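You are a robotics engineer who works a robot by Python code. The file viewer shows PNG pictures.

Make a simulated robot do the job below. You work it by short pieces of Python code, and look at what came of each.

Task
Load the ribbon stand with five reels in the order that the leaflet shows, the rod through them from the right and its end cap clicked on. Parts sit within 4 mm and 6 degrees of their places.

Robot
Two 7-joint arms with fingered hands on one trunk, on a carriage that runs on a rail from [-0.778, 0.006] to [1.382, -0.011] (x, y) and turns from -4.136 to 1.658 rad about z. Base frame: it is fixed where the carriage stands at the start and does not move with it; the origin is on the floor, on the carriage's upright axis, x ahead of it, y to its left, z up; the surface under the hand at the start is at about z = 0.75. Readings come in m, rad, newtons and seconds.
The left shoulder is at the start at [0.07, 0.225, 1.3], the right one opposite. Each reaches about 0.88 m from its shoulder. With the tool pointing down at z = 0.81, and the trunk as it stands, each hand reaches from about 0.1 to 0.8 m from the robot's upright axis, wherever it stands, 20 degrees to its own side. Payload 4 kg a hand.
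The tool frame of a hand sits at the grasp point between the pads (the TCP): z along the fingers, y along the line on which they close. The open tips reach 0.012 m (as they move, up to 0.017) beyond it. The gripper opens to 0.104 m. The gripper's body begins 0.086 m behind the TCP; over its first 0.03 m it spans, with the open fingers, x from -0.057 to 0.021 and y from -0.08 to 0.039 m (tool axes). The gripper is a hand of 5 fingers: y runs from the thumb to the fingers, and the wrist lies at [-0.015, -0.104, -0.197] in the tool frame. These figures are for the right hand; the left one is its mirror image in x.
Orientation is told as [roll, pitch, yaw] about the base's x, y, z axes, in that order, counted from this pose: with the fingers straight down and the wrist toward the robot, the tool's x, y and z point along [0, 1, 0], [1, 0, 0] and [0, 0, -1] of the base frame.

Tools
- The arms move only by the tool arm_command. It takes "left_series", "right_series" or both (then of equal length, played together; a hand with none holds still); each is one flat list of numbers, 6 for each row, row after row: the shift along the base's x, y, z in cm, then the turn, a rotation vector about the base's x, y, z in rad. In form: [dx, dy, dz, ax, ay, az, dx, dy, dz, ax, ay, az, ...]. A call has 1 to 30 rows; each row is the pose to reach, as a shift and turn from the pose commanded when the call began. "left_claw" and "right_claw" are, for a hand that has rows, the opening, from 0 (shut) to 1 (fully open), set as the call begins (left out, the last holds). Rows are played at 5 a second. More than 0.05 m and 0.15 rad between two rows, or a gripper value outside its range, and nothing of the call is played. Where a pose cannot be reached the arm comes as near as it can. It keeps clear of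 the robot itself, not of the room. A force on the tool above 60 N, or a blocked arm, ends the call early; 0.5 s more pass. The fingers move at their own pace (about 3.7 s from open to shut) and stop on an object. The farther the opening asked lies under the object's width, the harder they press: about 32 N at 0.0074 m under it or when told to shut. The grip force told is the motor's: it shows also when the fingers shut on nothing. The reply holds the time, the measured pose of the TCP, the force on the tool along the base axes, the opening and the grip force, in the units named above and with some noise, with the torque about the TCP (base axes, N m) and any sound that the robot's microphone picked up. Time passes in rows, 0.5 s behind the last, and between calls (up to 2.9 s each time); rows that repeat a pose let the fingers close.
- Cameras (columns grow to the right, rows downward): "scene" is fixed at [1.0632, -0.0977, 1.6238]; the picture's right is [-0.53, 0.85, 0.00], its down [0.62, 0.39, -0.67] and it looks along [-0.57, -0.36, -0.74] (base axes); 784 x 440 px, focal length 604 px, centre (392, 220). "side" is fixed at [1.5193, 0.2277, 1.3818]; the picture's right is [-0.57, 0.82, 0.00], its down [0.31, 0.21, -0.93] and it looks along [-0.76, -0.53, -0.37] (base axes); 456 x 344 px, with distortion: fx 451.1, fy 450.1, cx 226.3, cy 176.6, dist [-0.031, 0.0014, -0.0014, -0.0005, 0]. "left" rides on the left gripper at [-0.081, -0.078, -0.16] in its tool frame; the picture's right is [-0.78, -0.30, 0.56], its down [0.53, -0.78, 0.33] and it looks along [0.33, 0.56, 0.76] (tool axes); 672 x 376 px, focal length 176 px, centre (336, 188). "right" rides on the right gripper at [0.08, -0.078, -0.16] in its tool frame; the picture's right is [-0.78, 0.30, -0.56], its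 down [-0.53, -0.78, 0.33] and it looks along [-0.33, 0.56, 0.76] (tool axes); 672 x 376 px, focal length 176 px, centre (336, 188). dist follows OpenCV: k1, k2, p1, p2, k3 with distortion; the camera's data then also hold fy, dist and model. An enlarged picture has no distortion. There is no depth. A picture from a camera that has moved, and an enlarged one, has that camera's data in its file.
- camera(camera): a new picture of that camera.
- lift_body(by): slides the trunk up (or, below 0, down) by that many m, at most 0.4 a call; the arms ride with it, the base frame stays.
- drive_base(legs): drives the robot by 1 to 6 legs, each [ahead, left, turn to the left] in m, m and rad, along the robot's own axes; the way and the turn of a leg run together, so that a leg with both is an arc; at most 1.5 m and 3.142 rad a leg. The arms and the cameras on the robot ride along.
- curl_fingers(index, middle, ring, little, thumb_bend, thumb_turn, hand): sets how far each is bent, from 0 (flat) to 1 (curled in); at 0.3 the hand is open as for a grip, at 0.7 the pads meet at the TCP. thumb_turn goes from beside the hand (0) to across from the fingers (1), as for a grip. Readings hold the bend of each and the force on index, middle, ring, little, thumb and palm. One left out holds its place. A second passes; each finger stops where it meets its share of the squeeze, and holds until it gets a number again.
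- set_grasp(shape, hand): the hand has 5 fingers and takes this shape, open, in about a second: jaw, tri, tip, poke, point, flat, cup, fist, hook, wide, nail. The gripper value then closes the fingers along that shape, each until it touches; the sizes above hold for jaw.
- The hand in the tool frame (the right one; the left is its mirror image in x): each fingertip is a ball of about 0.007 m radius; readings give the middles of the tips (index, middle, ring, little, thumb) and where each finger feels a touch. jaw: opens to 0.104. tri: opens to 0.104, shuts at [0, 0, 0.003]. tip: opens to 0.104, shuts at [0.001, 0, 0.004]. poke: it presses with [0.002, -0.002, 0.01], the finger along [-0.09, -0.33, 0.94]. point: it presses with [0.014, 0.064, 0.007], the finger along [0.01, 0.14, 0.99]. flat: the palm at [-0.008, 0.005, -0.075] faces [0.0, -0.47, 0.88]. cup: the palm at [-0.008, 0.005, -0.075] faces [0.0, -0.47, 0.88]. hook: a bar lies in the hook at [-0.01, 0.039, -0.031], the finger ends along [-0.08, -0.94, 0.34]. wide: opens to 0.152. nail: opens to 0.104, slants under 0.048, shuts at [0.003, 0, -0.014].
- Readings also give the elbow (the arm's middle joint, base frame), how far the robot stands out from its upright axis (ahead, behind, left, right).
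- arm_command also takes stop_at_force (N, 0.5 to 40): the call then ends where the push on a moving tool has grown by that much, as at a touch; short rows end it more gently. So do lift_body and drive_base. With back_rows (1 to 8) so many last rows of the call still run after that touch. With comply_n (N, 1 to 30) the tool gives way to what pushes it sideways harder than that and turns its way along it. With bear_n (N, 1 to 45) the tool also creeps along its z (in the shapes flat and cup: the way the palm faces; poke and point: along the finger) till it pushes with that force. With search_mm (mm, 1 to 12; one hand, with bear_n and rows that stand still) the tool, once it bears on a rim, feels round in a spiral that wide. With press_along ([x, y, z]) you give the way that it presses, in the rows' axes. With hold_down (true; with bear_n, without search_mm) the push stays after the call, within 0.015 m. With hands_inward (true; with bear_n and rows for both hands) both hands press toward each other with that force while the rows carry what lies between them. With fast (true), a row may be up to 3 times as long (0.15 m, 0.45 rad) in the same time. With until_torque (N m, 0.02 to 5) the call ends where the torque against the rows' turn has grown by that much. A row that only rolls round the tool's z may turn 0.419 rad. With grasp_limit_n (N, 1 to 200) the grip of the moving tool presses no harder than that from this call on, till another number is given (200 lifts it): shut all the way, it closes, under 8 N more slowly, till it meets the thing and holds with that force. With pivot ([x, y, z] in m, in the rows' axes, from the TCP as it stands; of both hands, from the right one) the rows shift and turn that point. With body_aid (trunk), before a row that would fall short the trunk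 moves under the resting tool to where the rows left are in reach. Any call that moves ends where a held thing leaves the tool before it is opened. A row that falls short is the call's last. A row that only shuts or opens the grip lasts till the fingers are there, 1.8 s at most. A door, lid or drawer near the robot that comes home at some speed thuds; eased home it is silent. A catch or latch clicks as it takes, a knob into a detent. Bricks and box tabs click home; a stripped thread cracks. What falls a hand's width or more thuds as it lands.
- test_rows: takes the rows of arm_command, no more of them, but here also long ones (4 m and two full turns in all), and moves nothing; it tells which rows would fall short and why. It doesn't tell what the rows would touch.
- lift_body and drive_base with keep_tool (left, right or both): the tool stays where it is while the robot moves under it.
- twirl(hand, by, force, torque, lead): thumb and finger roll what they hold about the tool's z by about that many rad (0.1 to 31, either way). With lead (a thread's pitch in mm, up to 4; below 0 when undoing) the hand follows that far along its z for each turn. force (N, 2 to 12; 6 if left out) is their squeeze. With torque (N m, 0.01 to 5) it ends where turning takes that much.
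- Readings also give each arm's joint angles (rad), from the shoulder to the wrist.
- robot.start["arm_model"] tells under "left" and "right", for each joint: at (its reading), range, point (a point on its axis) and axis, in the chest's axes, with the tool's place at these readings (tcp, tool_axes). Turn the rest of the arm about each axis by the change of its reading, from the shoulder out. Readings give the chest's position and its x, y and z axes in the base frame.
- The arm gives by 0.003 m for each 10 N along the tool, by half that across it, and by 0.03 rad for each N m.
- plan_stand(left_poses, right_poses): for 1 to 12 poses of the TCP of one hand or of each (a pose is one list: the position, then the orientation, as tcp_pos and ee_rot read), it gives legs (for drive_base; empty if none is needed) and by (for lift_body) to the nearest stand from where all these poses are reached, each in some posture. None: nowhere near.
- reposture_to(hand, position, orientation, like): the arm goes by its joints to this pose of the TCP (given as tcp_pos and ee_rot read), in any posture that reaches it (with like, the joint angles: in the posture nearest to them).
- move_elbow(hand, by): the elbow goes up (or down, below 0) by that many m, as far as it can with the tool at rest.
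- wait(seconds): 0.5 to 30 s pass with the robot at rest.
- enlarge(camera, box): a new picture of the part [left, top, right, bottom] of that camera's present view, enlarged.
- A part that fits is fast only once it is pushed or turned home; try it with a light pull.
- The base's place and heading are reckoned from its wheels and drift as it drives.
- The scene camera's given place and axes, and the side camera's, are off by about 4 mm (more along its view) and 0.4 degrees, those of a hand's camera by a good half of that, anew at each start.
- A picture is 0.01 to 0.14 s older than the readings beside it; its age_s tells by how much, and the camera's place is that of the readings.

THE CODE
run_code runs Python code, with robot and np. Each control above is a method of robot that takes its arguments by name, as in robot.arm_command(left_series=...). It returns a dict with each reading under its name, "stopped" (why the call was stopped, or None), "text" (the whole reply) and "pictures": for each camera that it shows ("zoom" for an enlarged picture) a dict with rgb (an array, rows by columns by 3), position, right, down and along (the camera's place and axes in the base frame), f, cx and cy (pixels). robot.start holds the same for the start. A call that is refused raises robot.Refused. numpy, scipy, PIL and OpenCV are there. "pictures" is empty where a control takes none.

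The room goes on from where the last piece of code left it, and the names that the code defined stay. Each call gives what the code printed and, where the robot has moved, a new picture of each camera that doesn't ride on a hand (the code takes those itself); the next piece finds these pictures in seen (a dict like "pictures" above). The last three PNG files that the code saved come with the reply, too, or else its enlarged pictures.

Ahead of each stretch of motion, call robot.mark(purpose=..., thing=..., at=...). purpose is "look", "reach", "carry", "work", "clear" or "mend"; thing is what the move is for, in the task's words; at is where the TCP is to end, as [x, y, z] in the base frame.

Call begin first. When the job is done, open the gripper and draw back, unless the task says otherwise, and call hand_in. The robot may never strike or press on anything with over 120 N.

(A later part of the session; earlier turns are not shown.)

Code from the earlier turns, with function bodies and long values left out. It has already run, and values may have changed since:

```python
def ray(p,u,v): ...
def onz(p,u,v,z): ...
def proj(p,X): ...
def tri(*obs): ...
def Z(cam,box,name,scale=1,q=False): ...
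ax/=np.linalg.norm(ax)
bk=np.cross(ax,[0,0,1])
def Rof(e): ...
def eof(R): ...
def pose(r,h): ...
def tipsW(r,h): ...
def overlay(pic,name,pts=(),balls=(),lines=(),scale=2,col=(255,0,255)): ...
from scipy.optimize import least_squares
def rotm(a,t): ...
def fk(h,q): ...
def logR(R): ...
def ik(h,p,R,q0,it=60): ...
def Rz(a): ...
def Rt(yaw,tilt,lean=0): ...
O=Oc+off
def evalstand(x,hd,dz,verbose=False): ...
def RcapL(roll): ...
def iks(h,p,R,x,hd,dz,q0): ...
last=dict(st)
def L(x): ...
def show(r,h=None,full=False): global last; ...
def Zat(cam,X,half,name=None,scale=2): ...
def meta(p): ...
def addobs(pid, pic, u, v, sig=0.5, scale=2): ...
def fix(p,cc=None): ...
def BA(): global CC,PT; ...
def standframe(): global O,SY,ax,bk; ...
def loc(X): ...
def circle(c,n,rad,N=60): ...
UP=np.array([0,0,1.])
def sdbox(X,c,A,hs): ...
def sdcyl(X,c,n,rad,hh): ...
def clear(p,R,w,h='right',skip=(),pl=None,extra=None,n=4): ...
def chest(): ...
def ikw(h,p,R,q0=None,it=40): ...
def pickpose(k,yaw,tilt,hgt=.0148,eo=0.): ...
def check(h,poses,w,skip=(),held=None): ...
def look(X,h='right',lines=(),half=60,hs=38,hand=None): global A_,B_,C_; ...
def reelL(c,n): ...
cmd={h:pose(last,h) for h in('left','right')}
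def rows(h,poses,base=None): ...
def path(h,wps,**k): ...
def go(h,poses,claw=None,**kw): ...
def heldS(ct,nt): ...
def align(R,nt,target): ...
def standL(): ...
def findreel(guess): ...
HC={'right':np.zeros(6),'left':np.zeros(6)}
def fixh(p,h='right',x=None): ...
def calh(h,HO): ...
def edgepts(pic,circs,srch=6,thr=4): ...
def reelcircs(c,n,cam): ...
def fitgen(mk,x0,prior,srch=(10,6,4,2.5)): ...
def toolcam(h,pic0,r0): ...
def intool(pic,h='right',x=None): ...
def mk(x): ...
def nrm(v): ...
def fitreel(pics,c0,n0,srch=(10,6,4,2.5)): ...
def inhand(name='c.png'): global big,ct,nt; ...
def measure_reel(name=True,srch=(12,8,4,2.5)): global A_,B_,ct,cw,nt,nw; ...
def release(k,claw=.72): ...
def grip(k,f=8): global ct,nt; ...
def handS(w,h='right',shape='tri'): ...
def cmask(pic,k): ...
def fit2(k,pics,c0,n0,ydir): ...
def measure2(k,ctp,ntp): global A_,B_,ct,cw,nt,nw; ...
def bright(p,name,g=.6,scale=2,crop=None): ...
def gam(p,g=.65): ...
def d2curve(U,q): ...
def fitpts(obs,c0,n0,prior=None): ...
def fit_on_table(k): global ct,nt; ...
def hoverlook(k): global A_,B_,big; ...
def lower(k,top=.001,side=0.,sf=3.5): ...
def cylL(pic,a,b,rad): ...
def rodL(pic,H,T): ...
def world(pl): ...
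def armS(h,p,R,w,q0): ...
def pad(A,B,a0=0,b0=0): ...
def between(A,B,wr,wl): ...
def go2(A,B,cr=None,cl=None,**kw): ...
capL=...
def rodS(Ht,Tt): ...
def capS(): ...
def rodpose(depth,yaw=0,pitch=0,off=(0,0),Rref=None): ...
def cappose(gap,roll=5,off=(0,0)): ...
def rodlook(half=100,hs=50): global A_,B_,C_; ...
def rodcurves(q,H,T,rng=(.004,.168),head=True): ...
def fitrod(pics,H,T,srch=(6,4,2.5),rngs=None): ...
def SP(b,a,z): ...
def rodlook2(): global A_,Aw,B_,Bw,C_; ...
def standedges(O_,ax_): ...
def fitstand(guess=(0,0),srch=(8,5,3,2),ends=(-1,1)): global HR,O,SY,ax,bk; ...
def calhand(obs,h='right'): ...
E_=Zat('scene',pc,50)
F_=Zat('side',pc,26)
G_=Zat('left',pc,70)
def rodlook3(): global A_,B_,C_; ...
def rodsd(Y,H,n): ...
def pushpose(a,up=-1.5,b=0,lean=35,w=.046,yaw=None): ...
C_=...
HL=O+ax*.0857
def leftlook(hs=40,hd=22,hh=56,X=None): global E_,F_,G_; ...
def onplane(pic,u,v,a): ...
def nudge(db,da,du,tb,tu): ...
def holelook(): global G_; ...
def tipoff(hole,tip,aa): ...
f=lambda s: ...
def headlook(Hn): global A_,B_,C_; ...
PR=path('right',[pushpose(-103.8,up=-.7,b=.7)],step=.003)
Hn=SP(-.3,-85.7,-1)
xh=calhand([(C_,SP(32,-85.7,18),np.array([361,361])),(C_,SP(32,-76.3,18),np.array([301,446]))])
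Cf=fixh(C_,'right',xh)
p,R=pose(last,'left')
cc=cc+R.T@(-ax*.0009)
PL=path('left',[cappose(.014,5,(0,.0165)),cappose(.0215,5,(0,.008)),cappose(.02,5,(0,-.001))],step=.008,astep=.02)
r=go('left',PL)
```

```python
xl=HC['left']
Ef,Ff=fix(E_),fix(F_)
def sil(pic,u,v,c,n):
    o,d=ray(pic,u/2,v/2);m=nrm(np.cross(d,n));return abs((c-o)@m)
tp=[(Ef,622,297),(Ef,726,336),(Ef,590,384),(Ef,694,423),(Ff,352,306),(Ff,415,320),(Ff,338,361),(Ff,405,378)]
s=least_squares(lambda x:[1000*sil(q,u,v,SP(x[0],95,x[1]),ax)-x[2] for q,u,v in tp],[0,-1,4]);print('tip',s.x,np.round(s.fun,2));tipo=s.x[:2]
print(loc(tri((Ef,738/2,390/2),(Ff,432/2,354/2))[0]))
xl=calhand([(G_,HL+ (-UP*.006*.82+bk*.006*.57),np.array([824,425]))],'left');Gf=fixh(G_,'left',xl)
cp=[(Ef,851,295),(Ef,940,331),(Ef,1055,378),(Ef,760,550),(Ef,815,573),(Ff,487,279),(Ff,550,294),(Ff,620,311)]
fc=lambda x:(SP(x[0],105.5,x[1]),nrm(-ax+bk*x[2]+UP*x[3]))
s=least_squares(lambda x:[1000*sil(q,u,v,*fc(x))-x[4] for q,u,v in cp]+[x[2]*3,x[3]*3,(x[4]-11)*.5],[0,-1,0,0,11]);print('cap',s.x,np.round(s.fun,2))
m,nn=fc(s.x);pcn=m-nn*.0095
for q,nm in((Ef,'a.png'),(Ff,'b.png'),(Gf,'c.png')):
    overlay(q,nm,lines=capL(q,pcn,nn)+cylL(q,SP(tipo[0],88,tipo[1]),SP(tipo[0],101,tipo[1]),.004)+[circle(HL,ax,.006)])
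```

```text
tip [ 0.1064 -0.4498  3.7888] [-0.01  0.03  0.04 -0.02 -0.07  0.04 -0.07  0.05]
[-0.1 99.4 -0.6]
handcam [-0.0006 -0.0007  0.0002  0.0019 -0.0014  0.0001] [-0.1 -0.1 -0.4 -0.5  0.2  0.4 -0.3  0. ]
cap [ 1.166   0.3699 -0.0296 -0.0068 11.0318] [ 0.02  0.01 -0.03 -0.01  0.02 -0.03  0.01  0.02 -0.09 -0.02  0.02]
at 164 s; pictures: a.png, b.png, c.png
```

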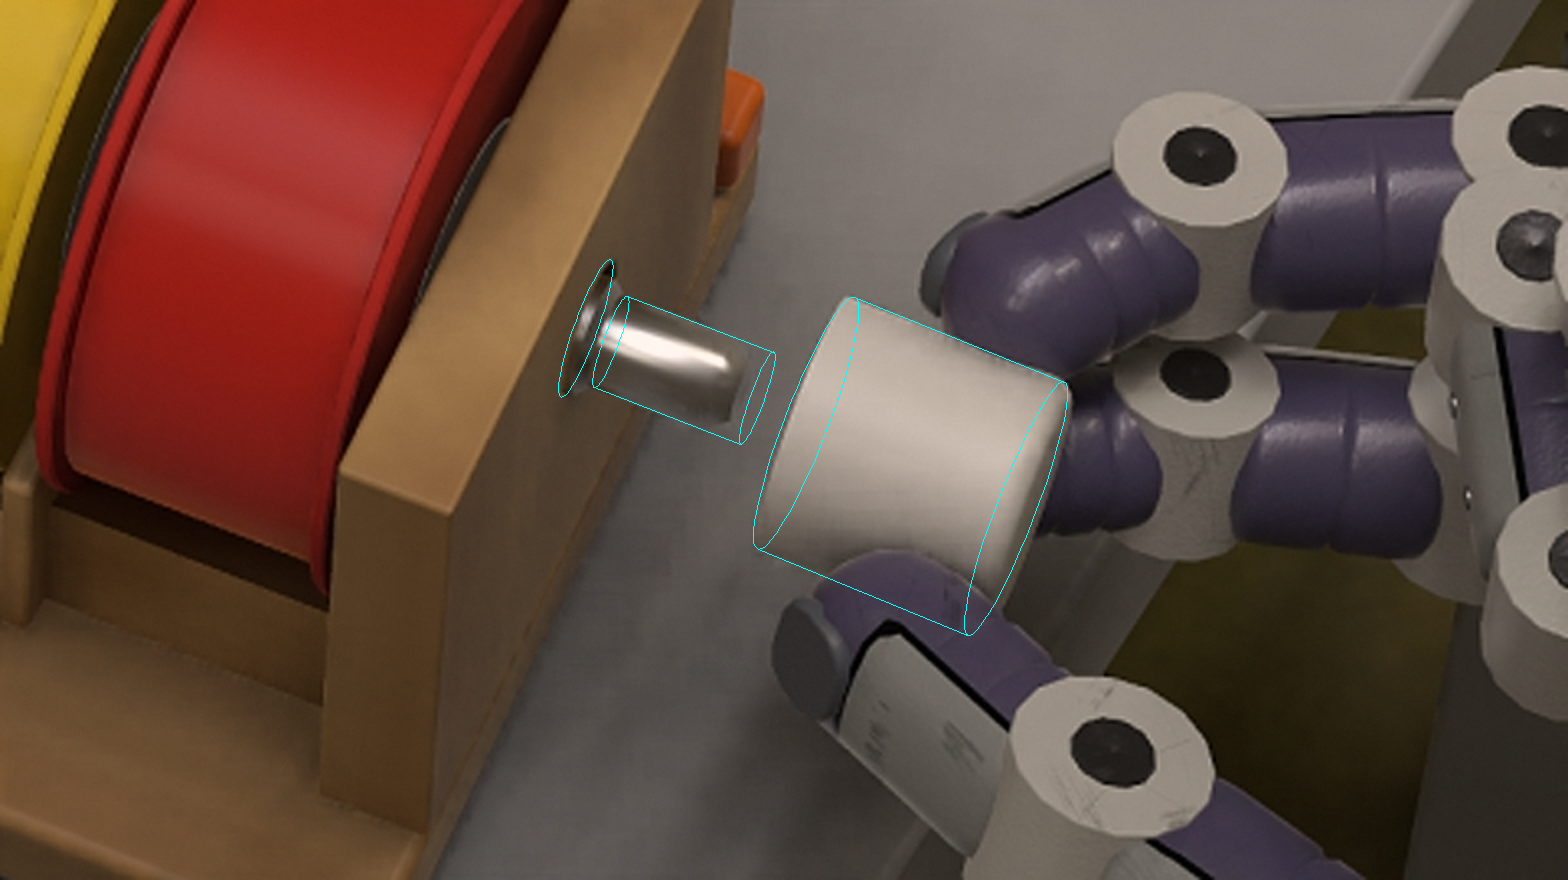

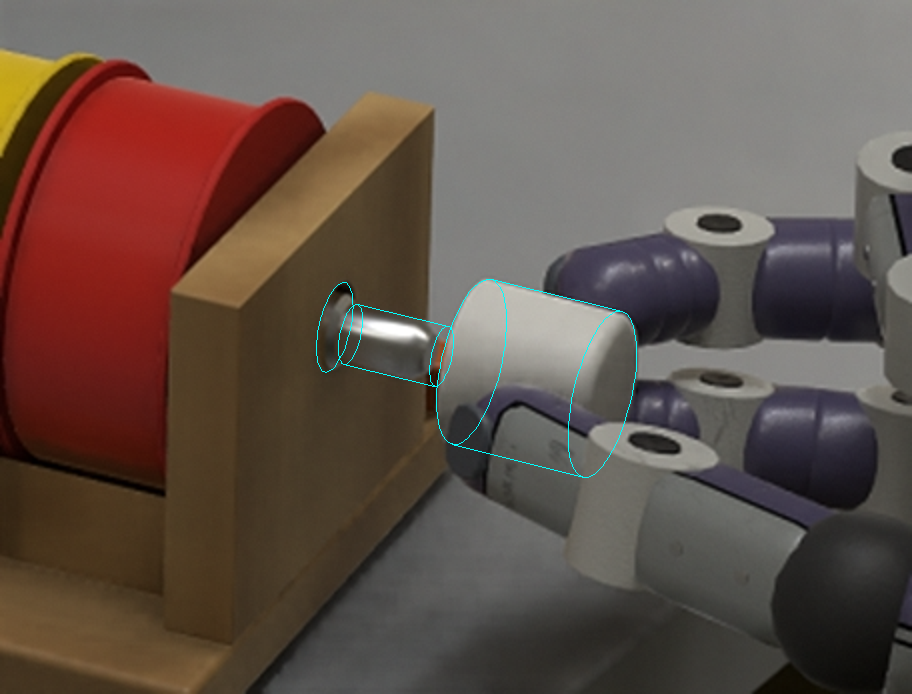

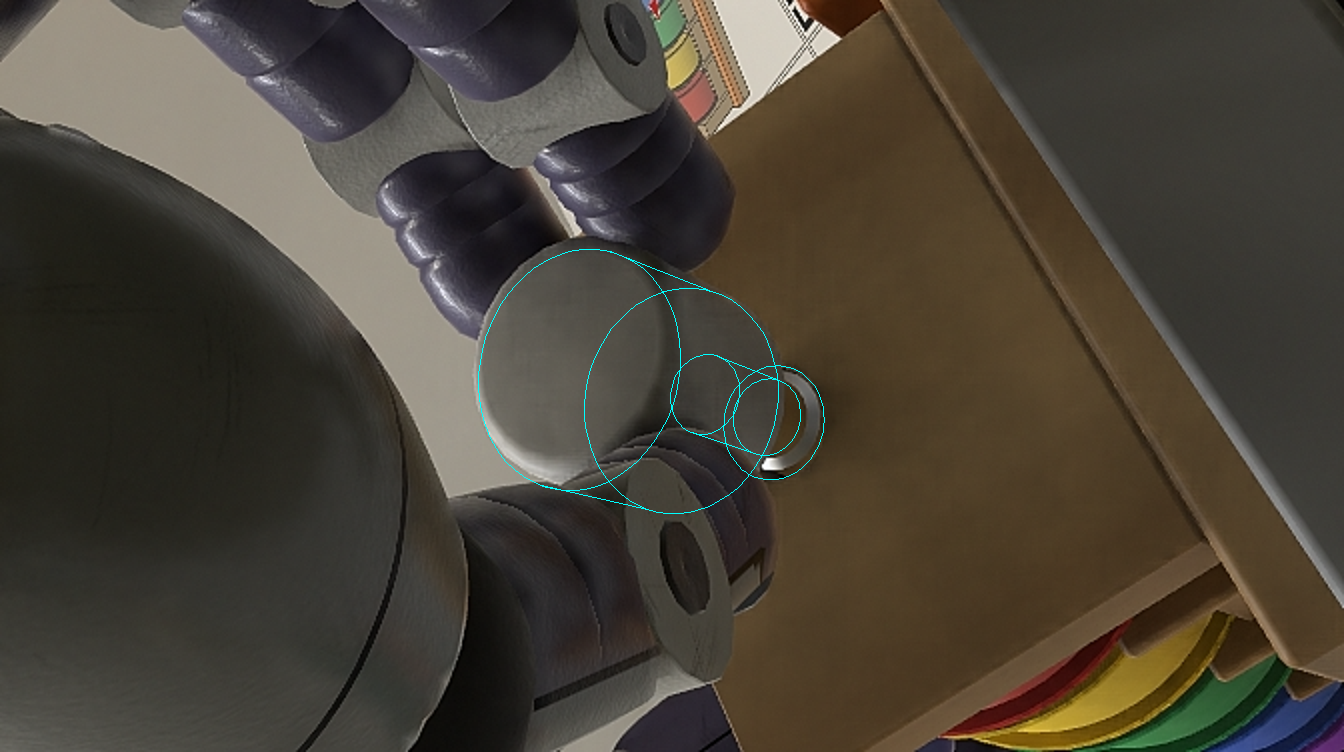

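```python
p,R=pose(last,'left');m=SP(.55,105.5,-.1);nn=nrm(-ax-bk*.022-UP*.004);cn=R.T@nn;cc=R.T@(m-nn*.0093-p);print(cc,cn)
off=(.0001,-.0006)
PL=path('left',[cappose(.016,5,off),cappose(.001,5,off)],step=.0025,astep=.012)
for a in PL:print(loc(a[0]+a[1]@(cc+cn*.0093)),end=' ')
robot.mark(purpose='work',thing='end cap',at=L(PL[-1][0]))
r=go('left',PL,stop_at_force=4)
print(r['right_force'],r['right_finger forces'],loc(r['right_tcp_pos']))
leftlook(X=O+ax*.1)
```

```text
[0.002  0.0005 0.0075] [0.0045 0.0203 0.9998]
[  0.7 105.5  -0. ] [  0.3 103.6  -0.4] [  0.  101.2  -0.6] [-0.2 98.8 -0.6] [-0.4 96.4 -0.6] [-0.5 93.9 -0.6] [-0.4 91.5 -0.6] [-0.2 89.1 -0.6] [-0.  87.4 -0.6] [ 0.1 86.7 -0.6] t 165.9 stopped None ['left_touch: [[-0.0054, 0.007, 0.0038], [0.0067, 0.0089, 0.0033], -, -, [-0.0002, -0.0112, 0.003]]', 'right_touch: [[0.0085, 0.0397, 0.0072], [-0.0083, 0.0396, 0.0064], -, -, -]']
  left {'tcp_pos': [0.5766, -0.3077, 0.79], 'ee_rot': [1.569, 0.092, -2.99], 'force': [0.0, 3.7, 1.2], 'moment': [0.02, -0.02, 0.0], 'width': 0.0148, 'grip_force': 11.9, 'bend': [0.68, 0.65, 1.0, 1.0, 0.63, 1.0], 'finger forces': [6.0, 4.9, 0.1, 0.0, 10.2, 0.0], 'fingertips': [[-0.0086, 0.0103, 0.0031], [0.0093, 0.0137, 0.0038], [0.0248, -0.0038, -0.0664], [0.0372, -0.0047, -0.071], [0.0018, -0.0158, 0.0023]], 'touch': [[-0.0054, 0.007, 0.0038], [0.0067, 0.0089, 0.0033], None, None, [-0.0002, -0.0112, 0.003]], 'joint angles': [0.278, 0.565, -1.695, 1.538, -1.95, -0.792, 0.777]}
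  lag mm [ 0.1  1.4 -1.2] rad [-0.0002 -0.0048 -0.0044]
[0.7, -3.4, -0.5] [1.6, 1.4, 0.0, 0.1, 0.1, 0.0] [ -0.3 -79.9  27.6]
cap [ 0.3 97.4 -1.8] [-0.3  0.1]
at 166 s; pictures: scene, side, a.png, b.png, c.png
```

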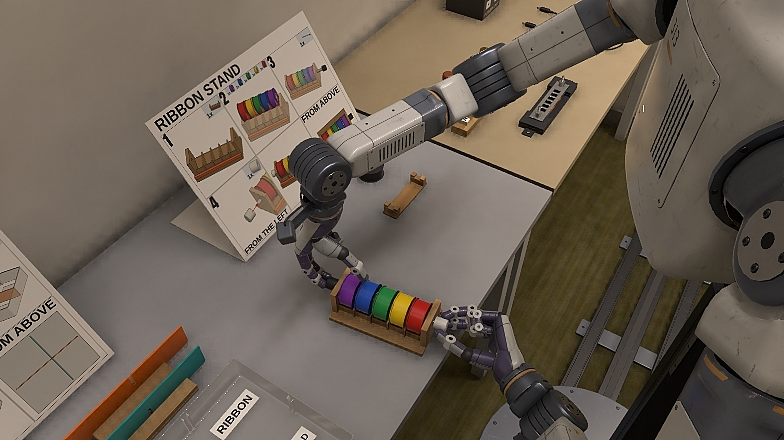

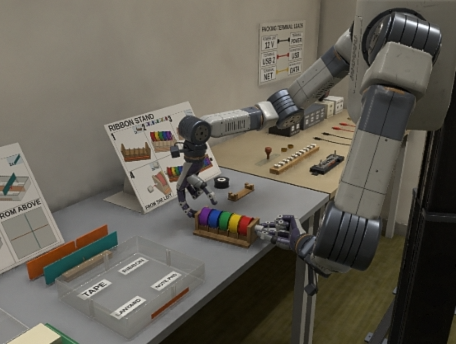

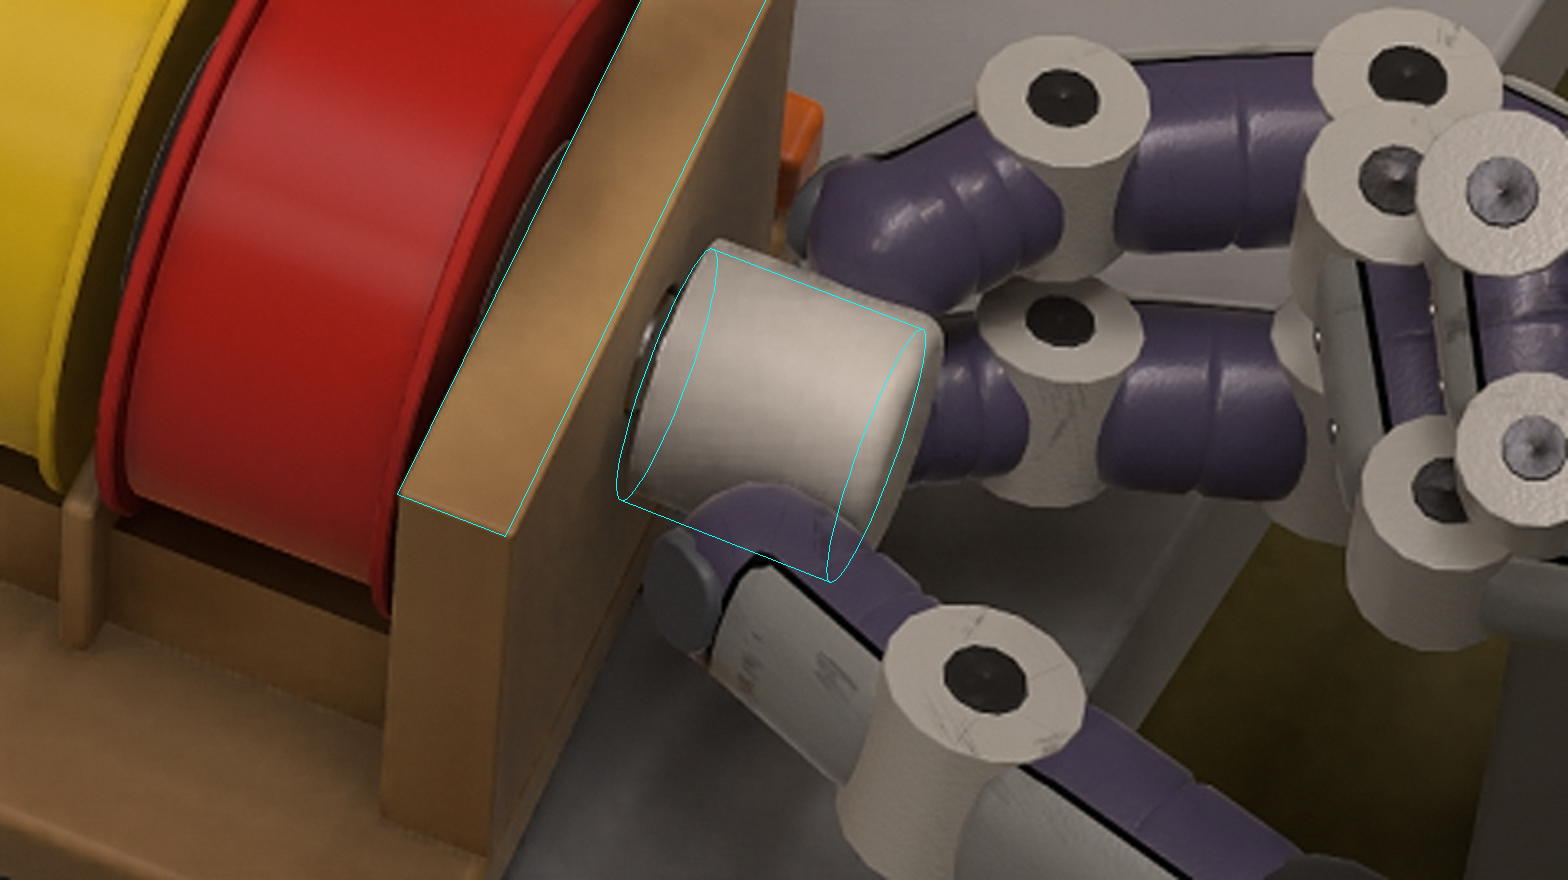

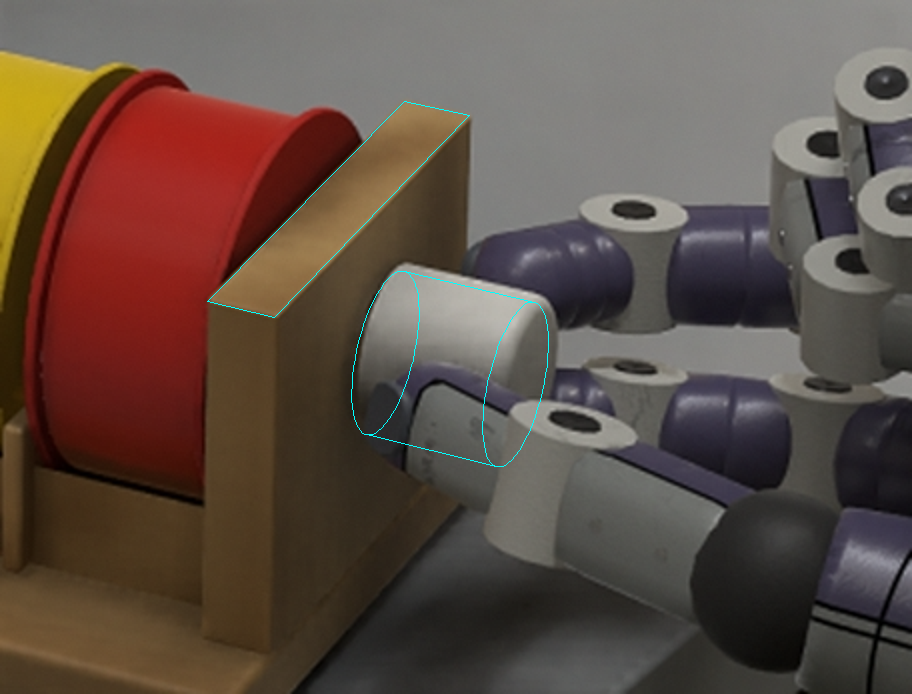

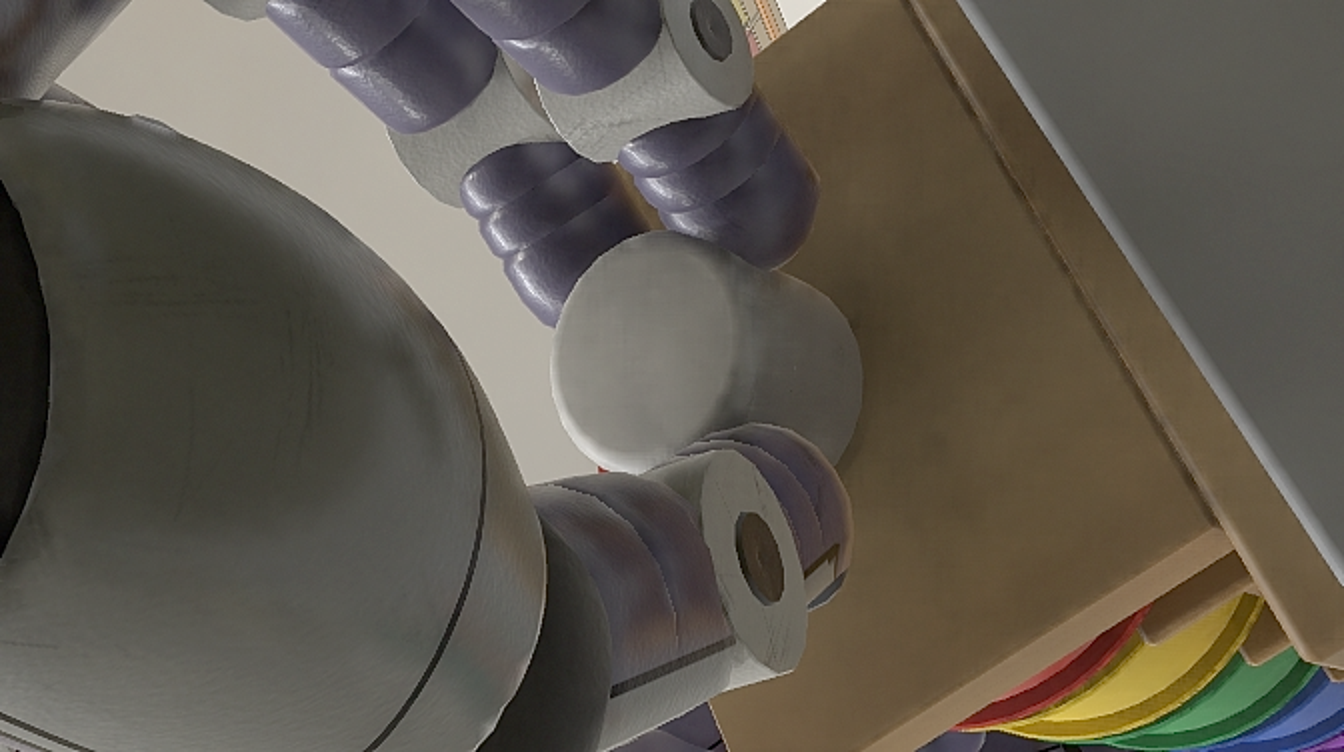

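```python
pl,Rl=cmd['left'];pr,Rr=cmd['right']
ss=np.linspace(0,1,8)[1:]
PL=[(pl-ax*.0055*s+UP*.0005*s,Rl) for s in ss];PR=[(pr+ax*.0035*s,Rr) for s in ss]
robot.mark(purpose='work',thing='end cap',at=L(PL[-1][0]))
r=go2(PR,PL,cl=0,grasp_limit_n=25,stop_at_force=16)
print(r['text'][:300]);print([k for k in r if not k.startswith(('left_','right_'))])
leftlook(X=O+ax*.1)
```

```text
t 167.8 stopped None ['left_touch: [[-0.005, 0.0066, 0.0037], [0.0083, 0.0086, 0.0034], -, -, [0.0022, -0.0112, 0.0032]]', 'right_touch: [[0.0094, 0.0418, 0.0072], [-0.0073, 0.0423, 0.0068], -, -, -]']
  left {'tcp_pos': [0.5763, -0.3103, 0.7896], 'ee_rot': [1.568, 0.091, -2.994], 'force': [-1.4, 8.5, 0.8], 'moment': [0.02, 0.02, 0.03], 'width': 0.0124, 'grip_force': 25.4, 'bend': [0.7, 0.66, 1.0, 1.0, 0.63, 1.0], 'finger forces': [13.4, 14.0, 0.0, 0.0, 23.1, 0.0], 'fingertips': [[-0.0075, 0.009, 0.0027], [0.0089, 0.0135, 0.0023], [0.0248, -0.0038, -0.0664], [0.0372, -0.0047, -0.071], [0.0005, -0.0152, 0.0025]], 'touch': [[-0.005, 0.0066, 0.0037], [0.0083, 0.0086, 0.0034], None, None, [0.0022, -0.0112, 0.0032]], 'joint angles': [0.283, 0.565, -1.693, 1.539, -1.946, -0.785, 0.778]}
  right {'tcp_pos': [0.6001, -0.4898, 0.8202], 'ee_rot': [-0.003, 0.601, -1.436], 'force': [1.1, -8.4, -0.3], 'moment': [-0.28, -0.05, 0.03], 'width': 0.0748, 'grip_force': 0.0, 'bend': [0.4, 0.4, 0.95, 0.96, 0.42, 0.99], 'finger forces': [4.4, 4.1, 0.0, 0.1, 0.1, 0.1], 'fingertips': [[0.0085, 0.0462, 0.0039], [-0.0073, 0.0462, 0.004], [-0.0253, -0.0072, -0.0562], [-0.0359, -0.0084, -0.0622], [0.0002, -0.0461, 0.003]], 'touch': [[0.0094, 0.0418, 0.0072], [-0.0073, 0.0423, 0.0068], None, None, None], 'joint angles': [0.733, 0.312, -1.044, 1.354, 0.728, -1.538, 1.119]}
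  lag left [-1.   4.3 -2.1] [ 0.0006 -0.0037 -0.0083]
  lag right [-0.5 -5.2 -1.4] [-0.0101  0.0011  0.0009]
time: 167.8
left_tcp_pos: [0.5763, -0.3103, 0.7896]
left_ee_rot: [1.568, 0.091, -2.994]
left_force: [-1.4, 8.5, 0.8]
left_moment: [0.02, 0.02, 0.03]
left_width: 0.0124
left_grip_force: 25.4
left_shape: tri
left_bend: [0.7, 0.66, 1.0, 1.0, 0.63, 1.0]
left_finger forces: [13.4, 14.0, 0.0, 0.0, 23.1, 0
['stopped', 'text', 'time', "left joints allow a turn about the tool's z of", "right joints allow a turn about the tool's z of", 'trunk travel left (down, up)', 'robot x, y, heading', 'stands out', 'chest position', 'chest axes', 'pictures']
cap [-0.4 94.9 -2.2] [-0.5 -0. ]
at 168 s; pictures: scene, side, a.png, b.png, c.png
```

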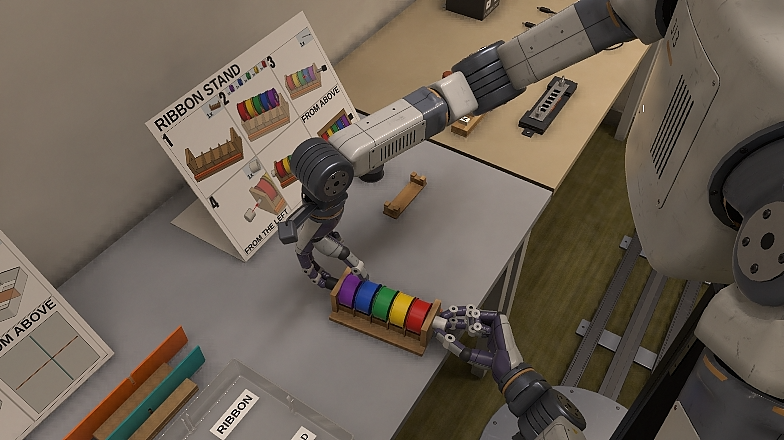

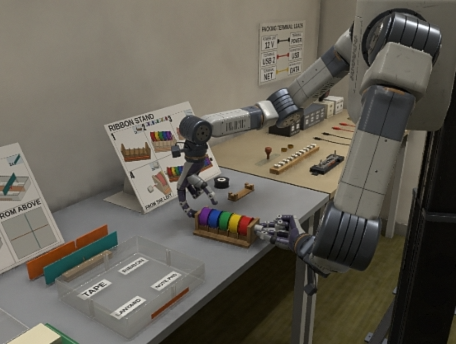

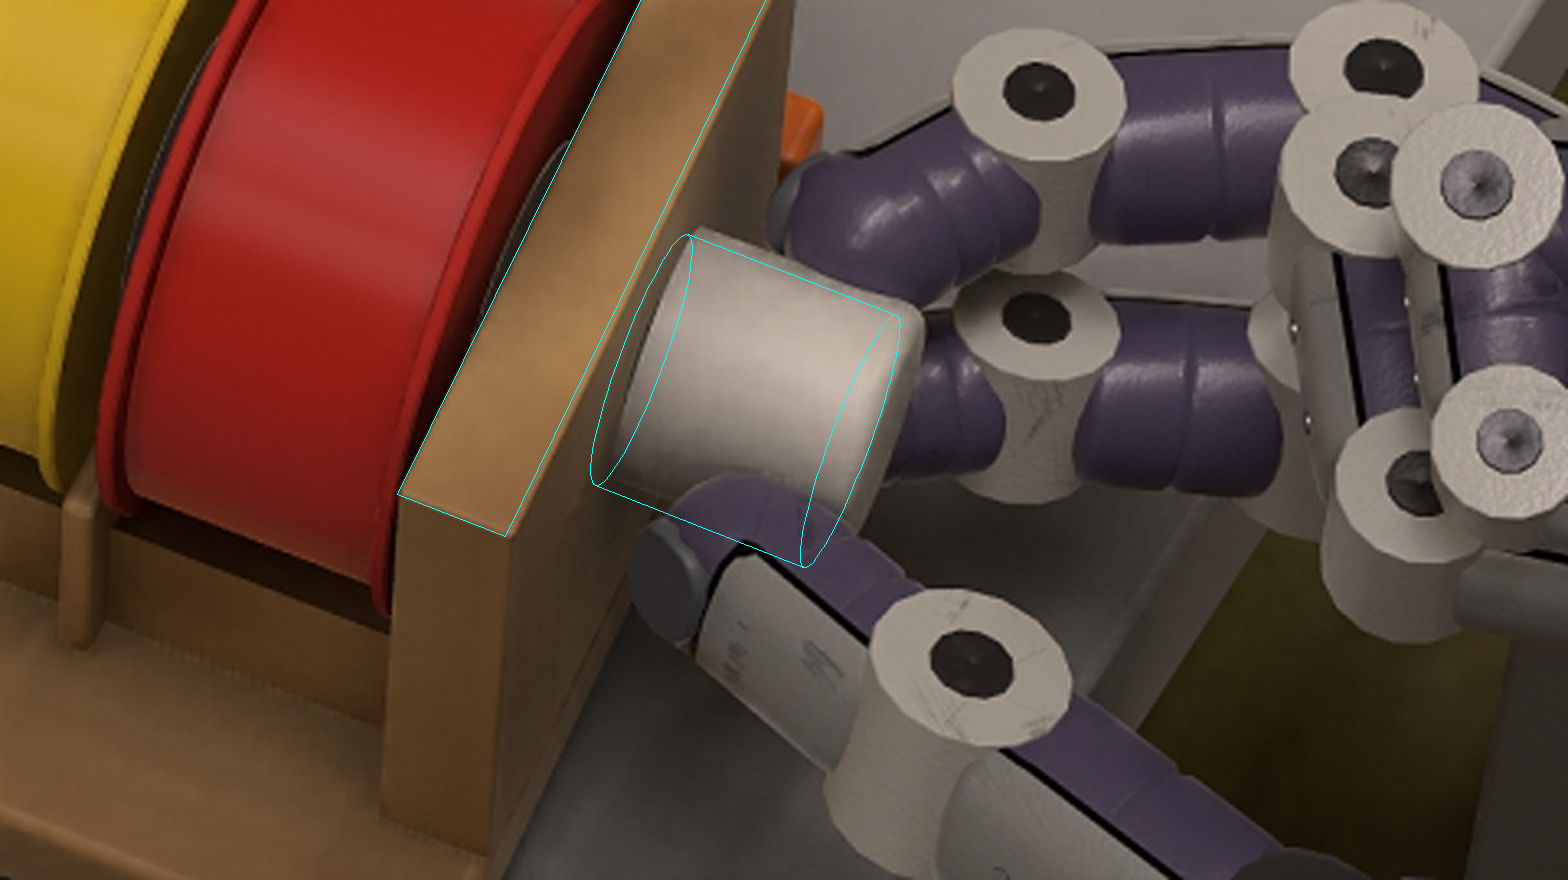

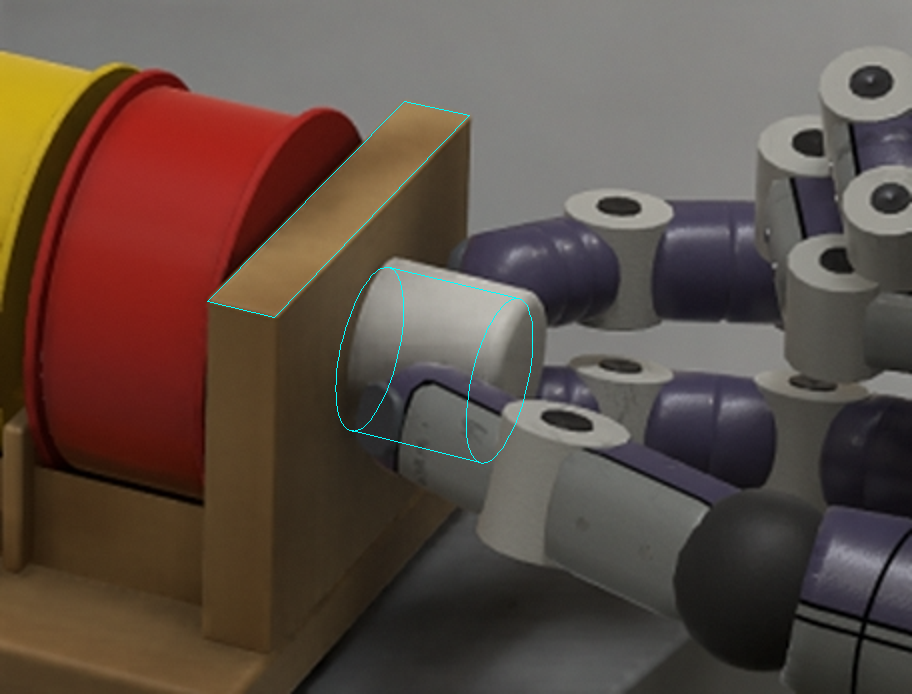

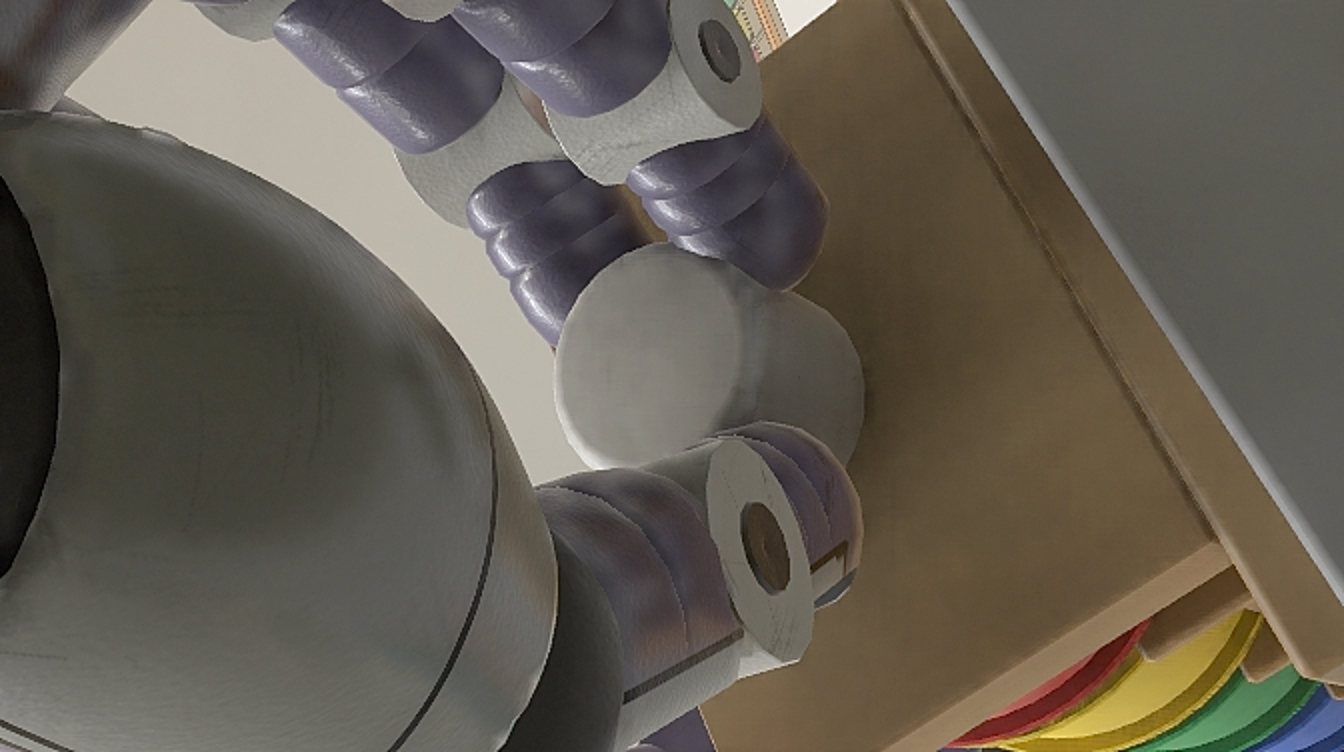

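```python
print(r['text'][-700:]);print([loc(x) for x in tipsW(last,'right')[:2]]);headlook(Hn)
```

```text
62, 0.0039], [-0.0073, 0.0462, 0.004], [-0.0253, -0.0072, -0.0562], [-0.0359, -0.0084, -0.0622], [0.0002, -0.0461, 0.003]]
right_touch: [[0.0094, 0.0418, 0.0072], [-0.0073, 0.0423, 0.0068], -, -, -]
right_joint angles: [0.733, 0.312, -1.044, 1.354, 0.728, -1.538, 1.119]
right_elbow: [0.2916, -0.4059, 1.0621]
left joints allow a turn about the tool's z of: [0.349, -2.094]
right joints allow a turn about the tool's z of: [1.396, -1.92]
trunk travel left (down, up): [-0.795, 0.145]
robot x, y, heading: [0.4542, -0.0008, -1.145]
stands out: [0.597, 0.723, 1.097, 1.369]
chest position: [0.4524, -0.0039, 1.2999]
chest axes: [[0.4119, -0.9112, 0.0001], [0.9112, 0.4119, -0.0001], [0.0, 0.0001, 1.0]]
[array([   8. , -114.6,   -2.9]), array([  -7.8, -114.5,   -3. ])]
at 168 s; pictures: a.png, b.png, c.png
```

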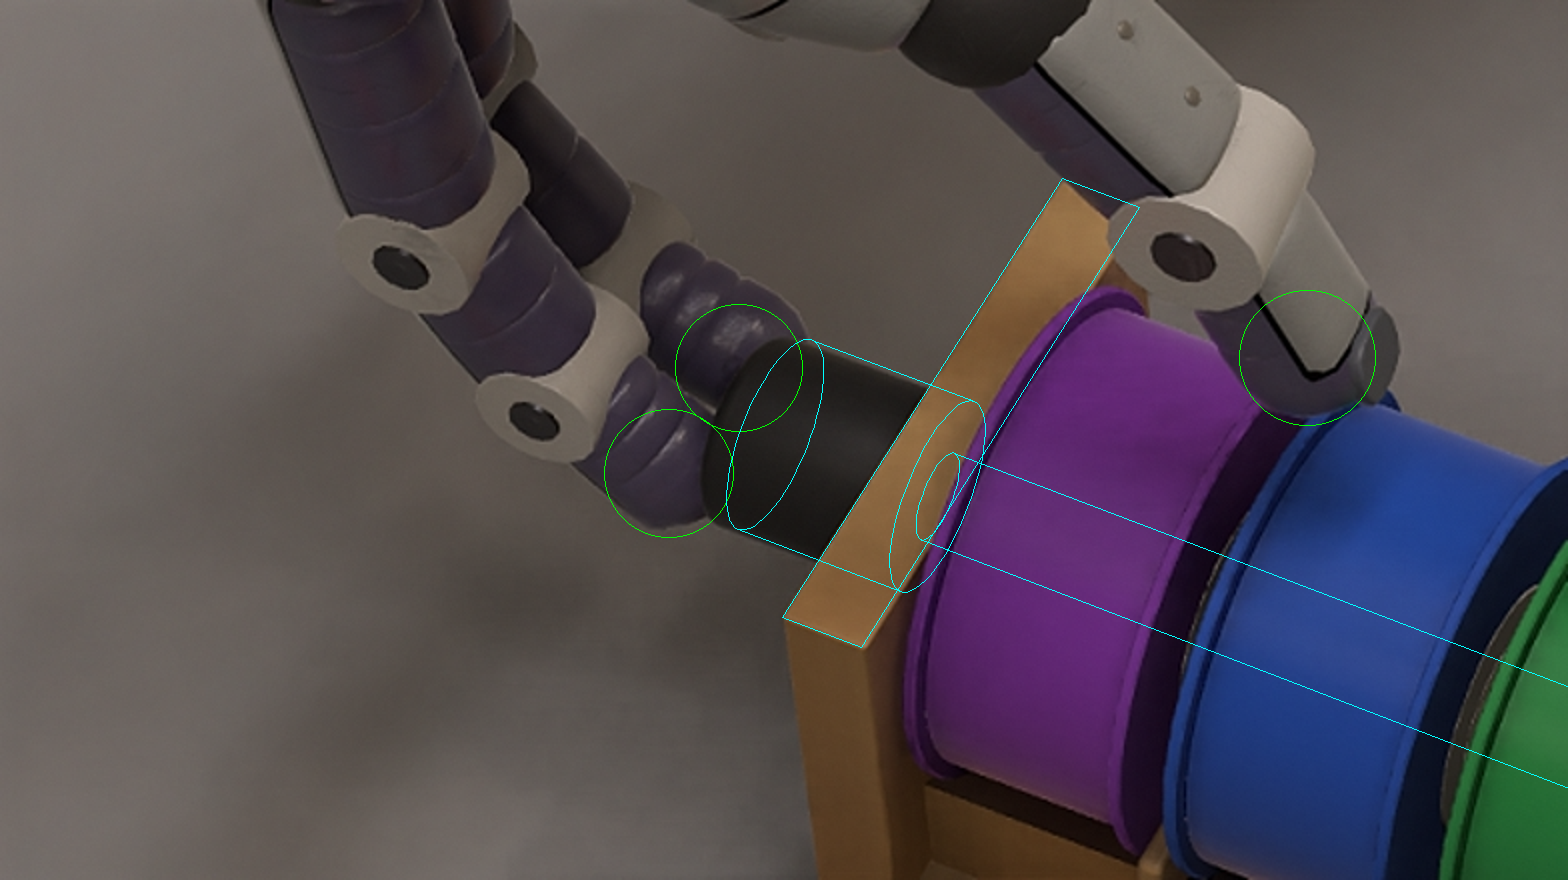

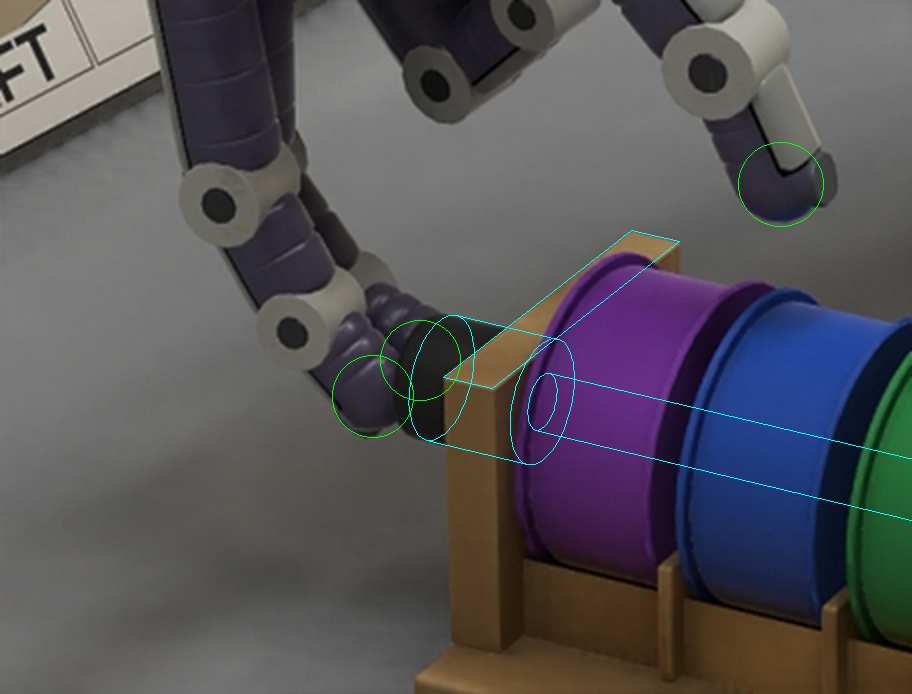

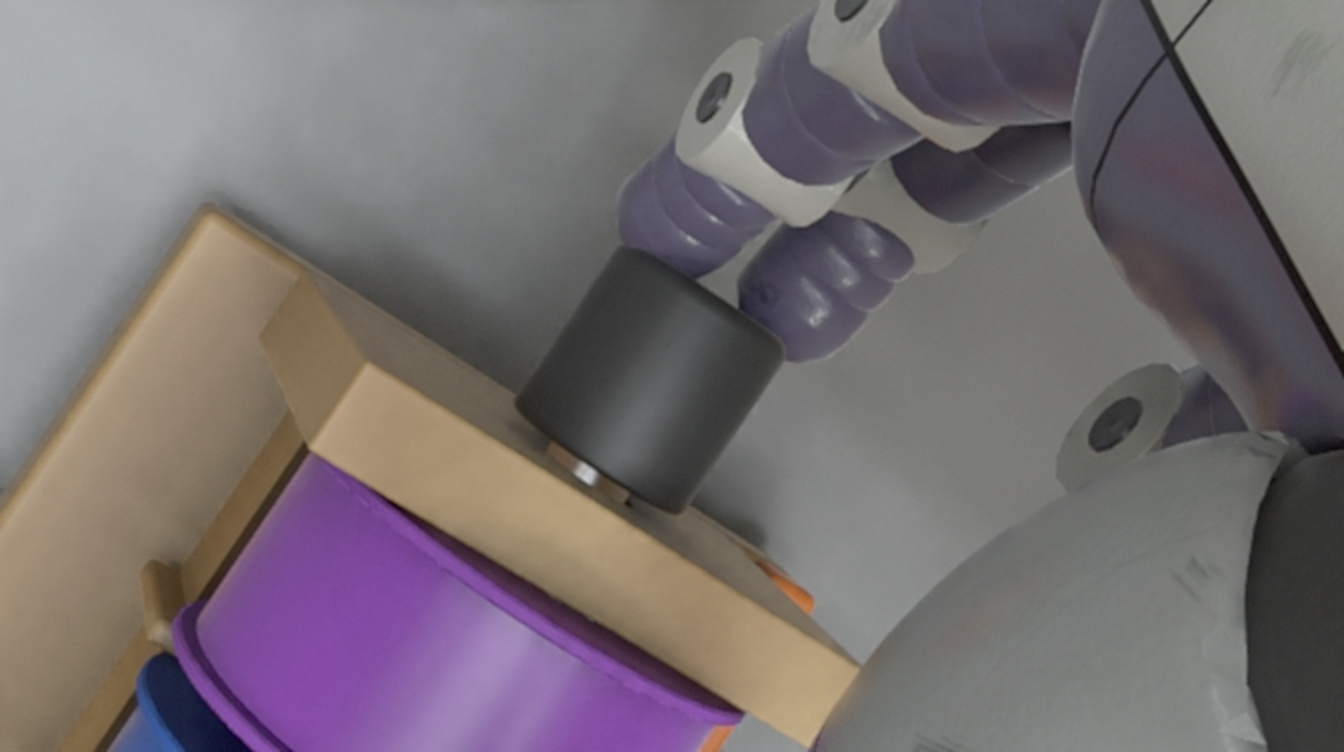

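```python
pl,Rl=cmd['left'];pr,Rr=cmd['right']
ss=np.linspace(0,1,9)[1:]
PL=[(pl-ax*.0045*s+UP*.0003*s,Rl) for s in ss];PR=[(pr+ax*.0105*s,Rr) for s in ss]
robot.mark(purpose='work',thing='end cap',at=L(PL[-1][0]))
r=go2(PR,PL,stop_at_force=16)
print([(k,r[k]) for k in r if not k.startswith(('left','right','text','pict','chest','stands','trunk','robot'))])
leftlook(X=O+ax*.1);C_=Zat('right',SP(0,-100,0),60);bright(C_,'c.png',.7)
```

```text
t 169.9 stopped None ['left_touch: [[-0.0036, 0.0032, 0.0006], [0.0063, 0.009, 0.0028], -, -, [-0.001, -0.0111, 0.0033]]', 'right_touch: [[0.0097, 0.0423, 0.0063], [-0.0074, 0.0417, 0.0061], -, -, -]', 'heard: snap']
  left {'tcp_pos': [0.5762, -0.3106, 0.7882], 'ee_rot': [1.567, 0.091, -2.996], 'force': [-1.8, 14.4, 0.5], 'moment': [-0.02, 0.05, 0.0], 'width': 0.0123, 'grip_force': 24.9, 'bend': [0.71, 0.66, 1.0, 1.0, 0.63, 1.0], 'finger forces': [9.3, 18.4, 0.0, 0.1, 26.2, 0.0], 'fingertips': [[-0.0089, 0.0046, 0.0001], [0.0069, 0.0123, 0.0025], [0.0248, -0.0038, -0.0664], [0.0372, -0.0047, -0.071], [-0.0025, -0.0141, 0.002]], 'touch': [[-0.0036, 0.0032, 0.0006], [0.0063, 0.009, 0.0028], None, None, [-0.001, -0.0111, 0.0033]], 'joint angles': [0.286, 0.562, -1.693, 1.534, -1.946, -0.782, 0.784]}
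  right {'tcp_pos': [0.5993, -0.4823, 0.8227], 'ee_rot': [0.0, 0.591, -1.438], 'force': [2.4, -16.1, -0.5], 'moment': [-0.44, -0.08, -0.02], 'width': 0.0748, 'grip_force': 0.1, 'bend': [0.4, 0.4, 0.95, 0.96, 0.42, 0.99], 'finger forces': [8.8, 7.2, 0.0, 0.0, 0.0, 0.0], 'fingertips': [[0.0085, 0.0462, 0.0039], [-0.0086, 0.0465, 0.0043], [-0.0253, -0.0072, -0.0562], [-0.0359, -0.0084, -0.0622], [0.0002, -0.0461, 0.003]], 'touch': [[0.0097, 0.0423, 0.0063], [-0.0074, 0.0417, 0.0061], None, None, None], 'joint angles': [0.719, 0.323, -1.045, 1.395, 0.712, -1.545, 1.143]}
  lag left [-1.7  8.4 -3.8] [ 0.0016 -0.0035 -0.0103]
  lag right [ 0.2 -8.1  1.1] [-0.0197 -0.0027 -0.0028]
[('stopped', None), ('time', 169.9), ('heard', 'snap')]
cap [-0.5 94.6 -3.6] [-0.6 -0.1]
at 170 s; pictures: scene, side, a.png, b.png, c.png
```

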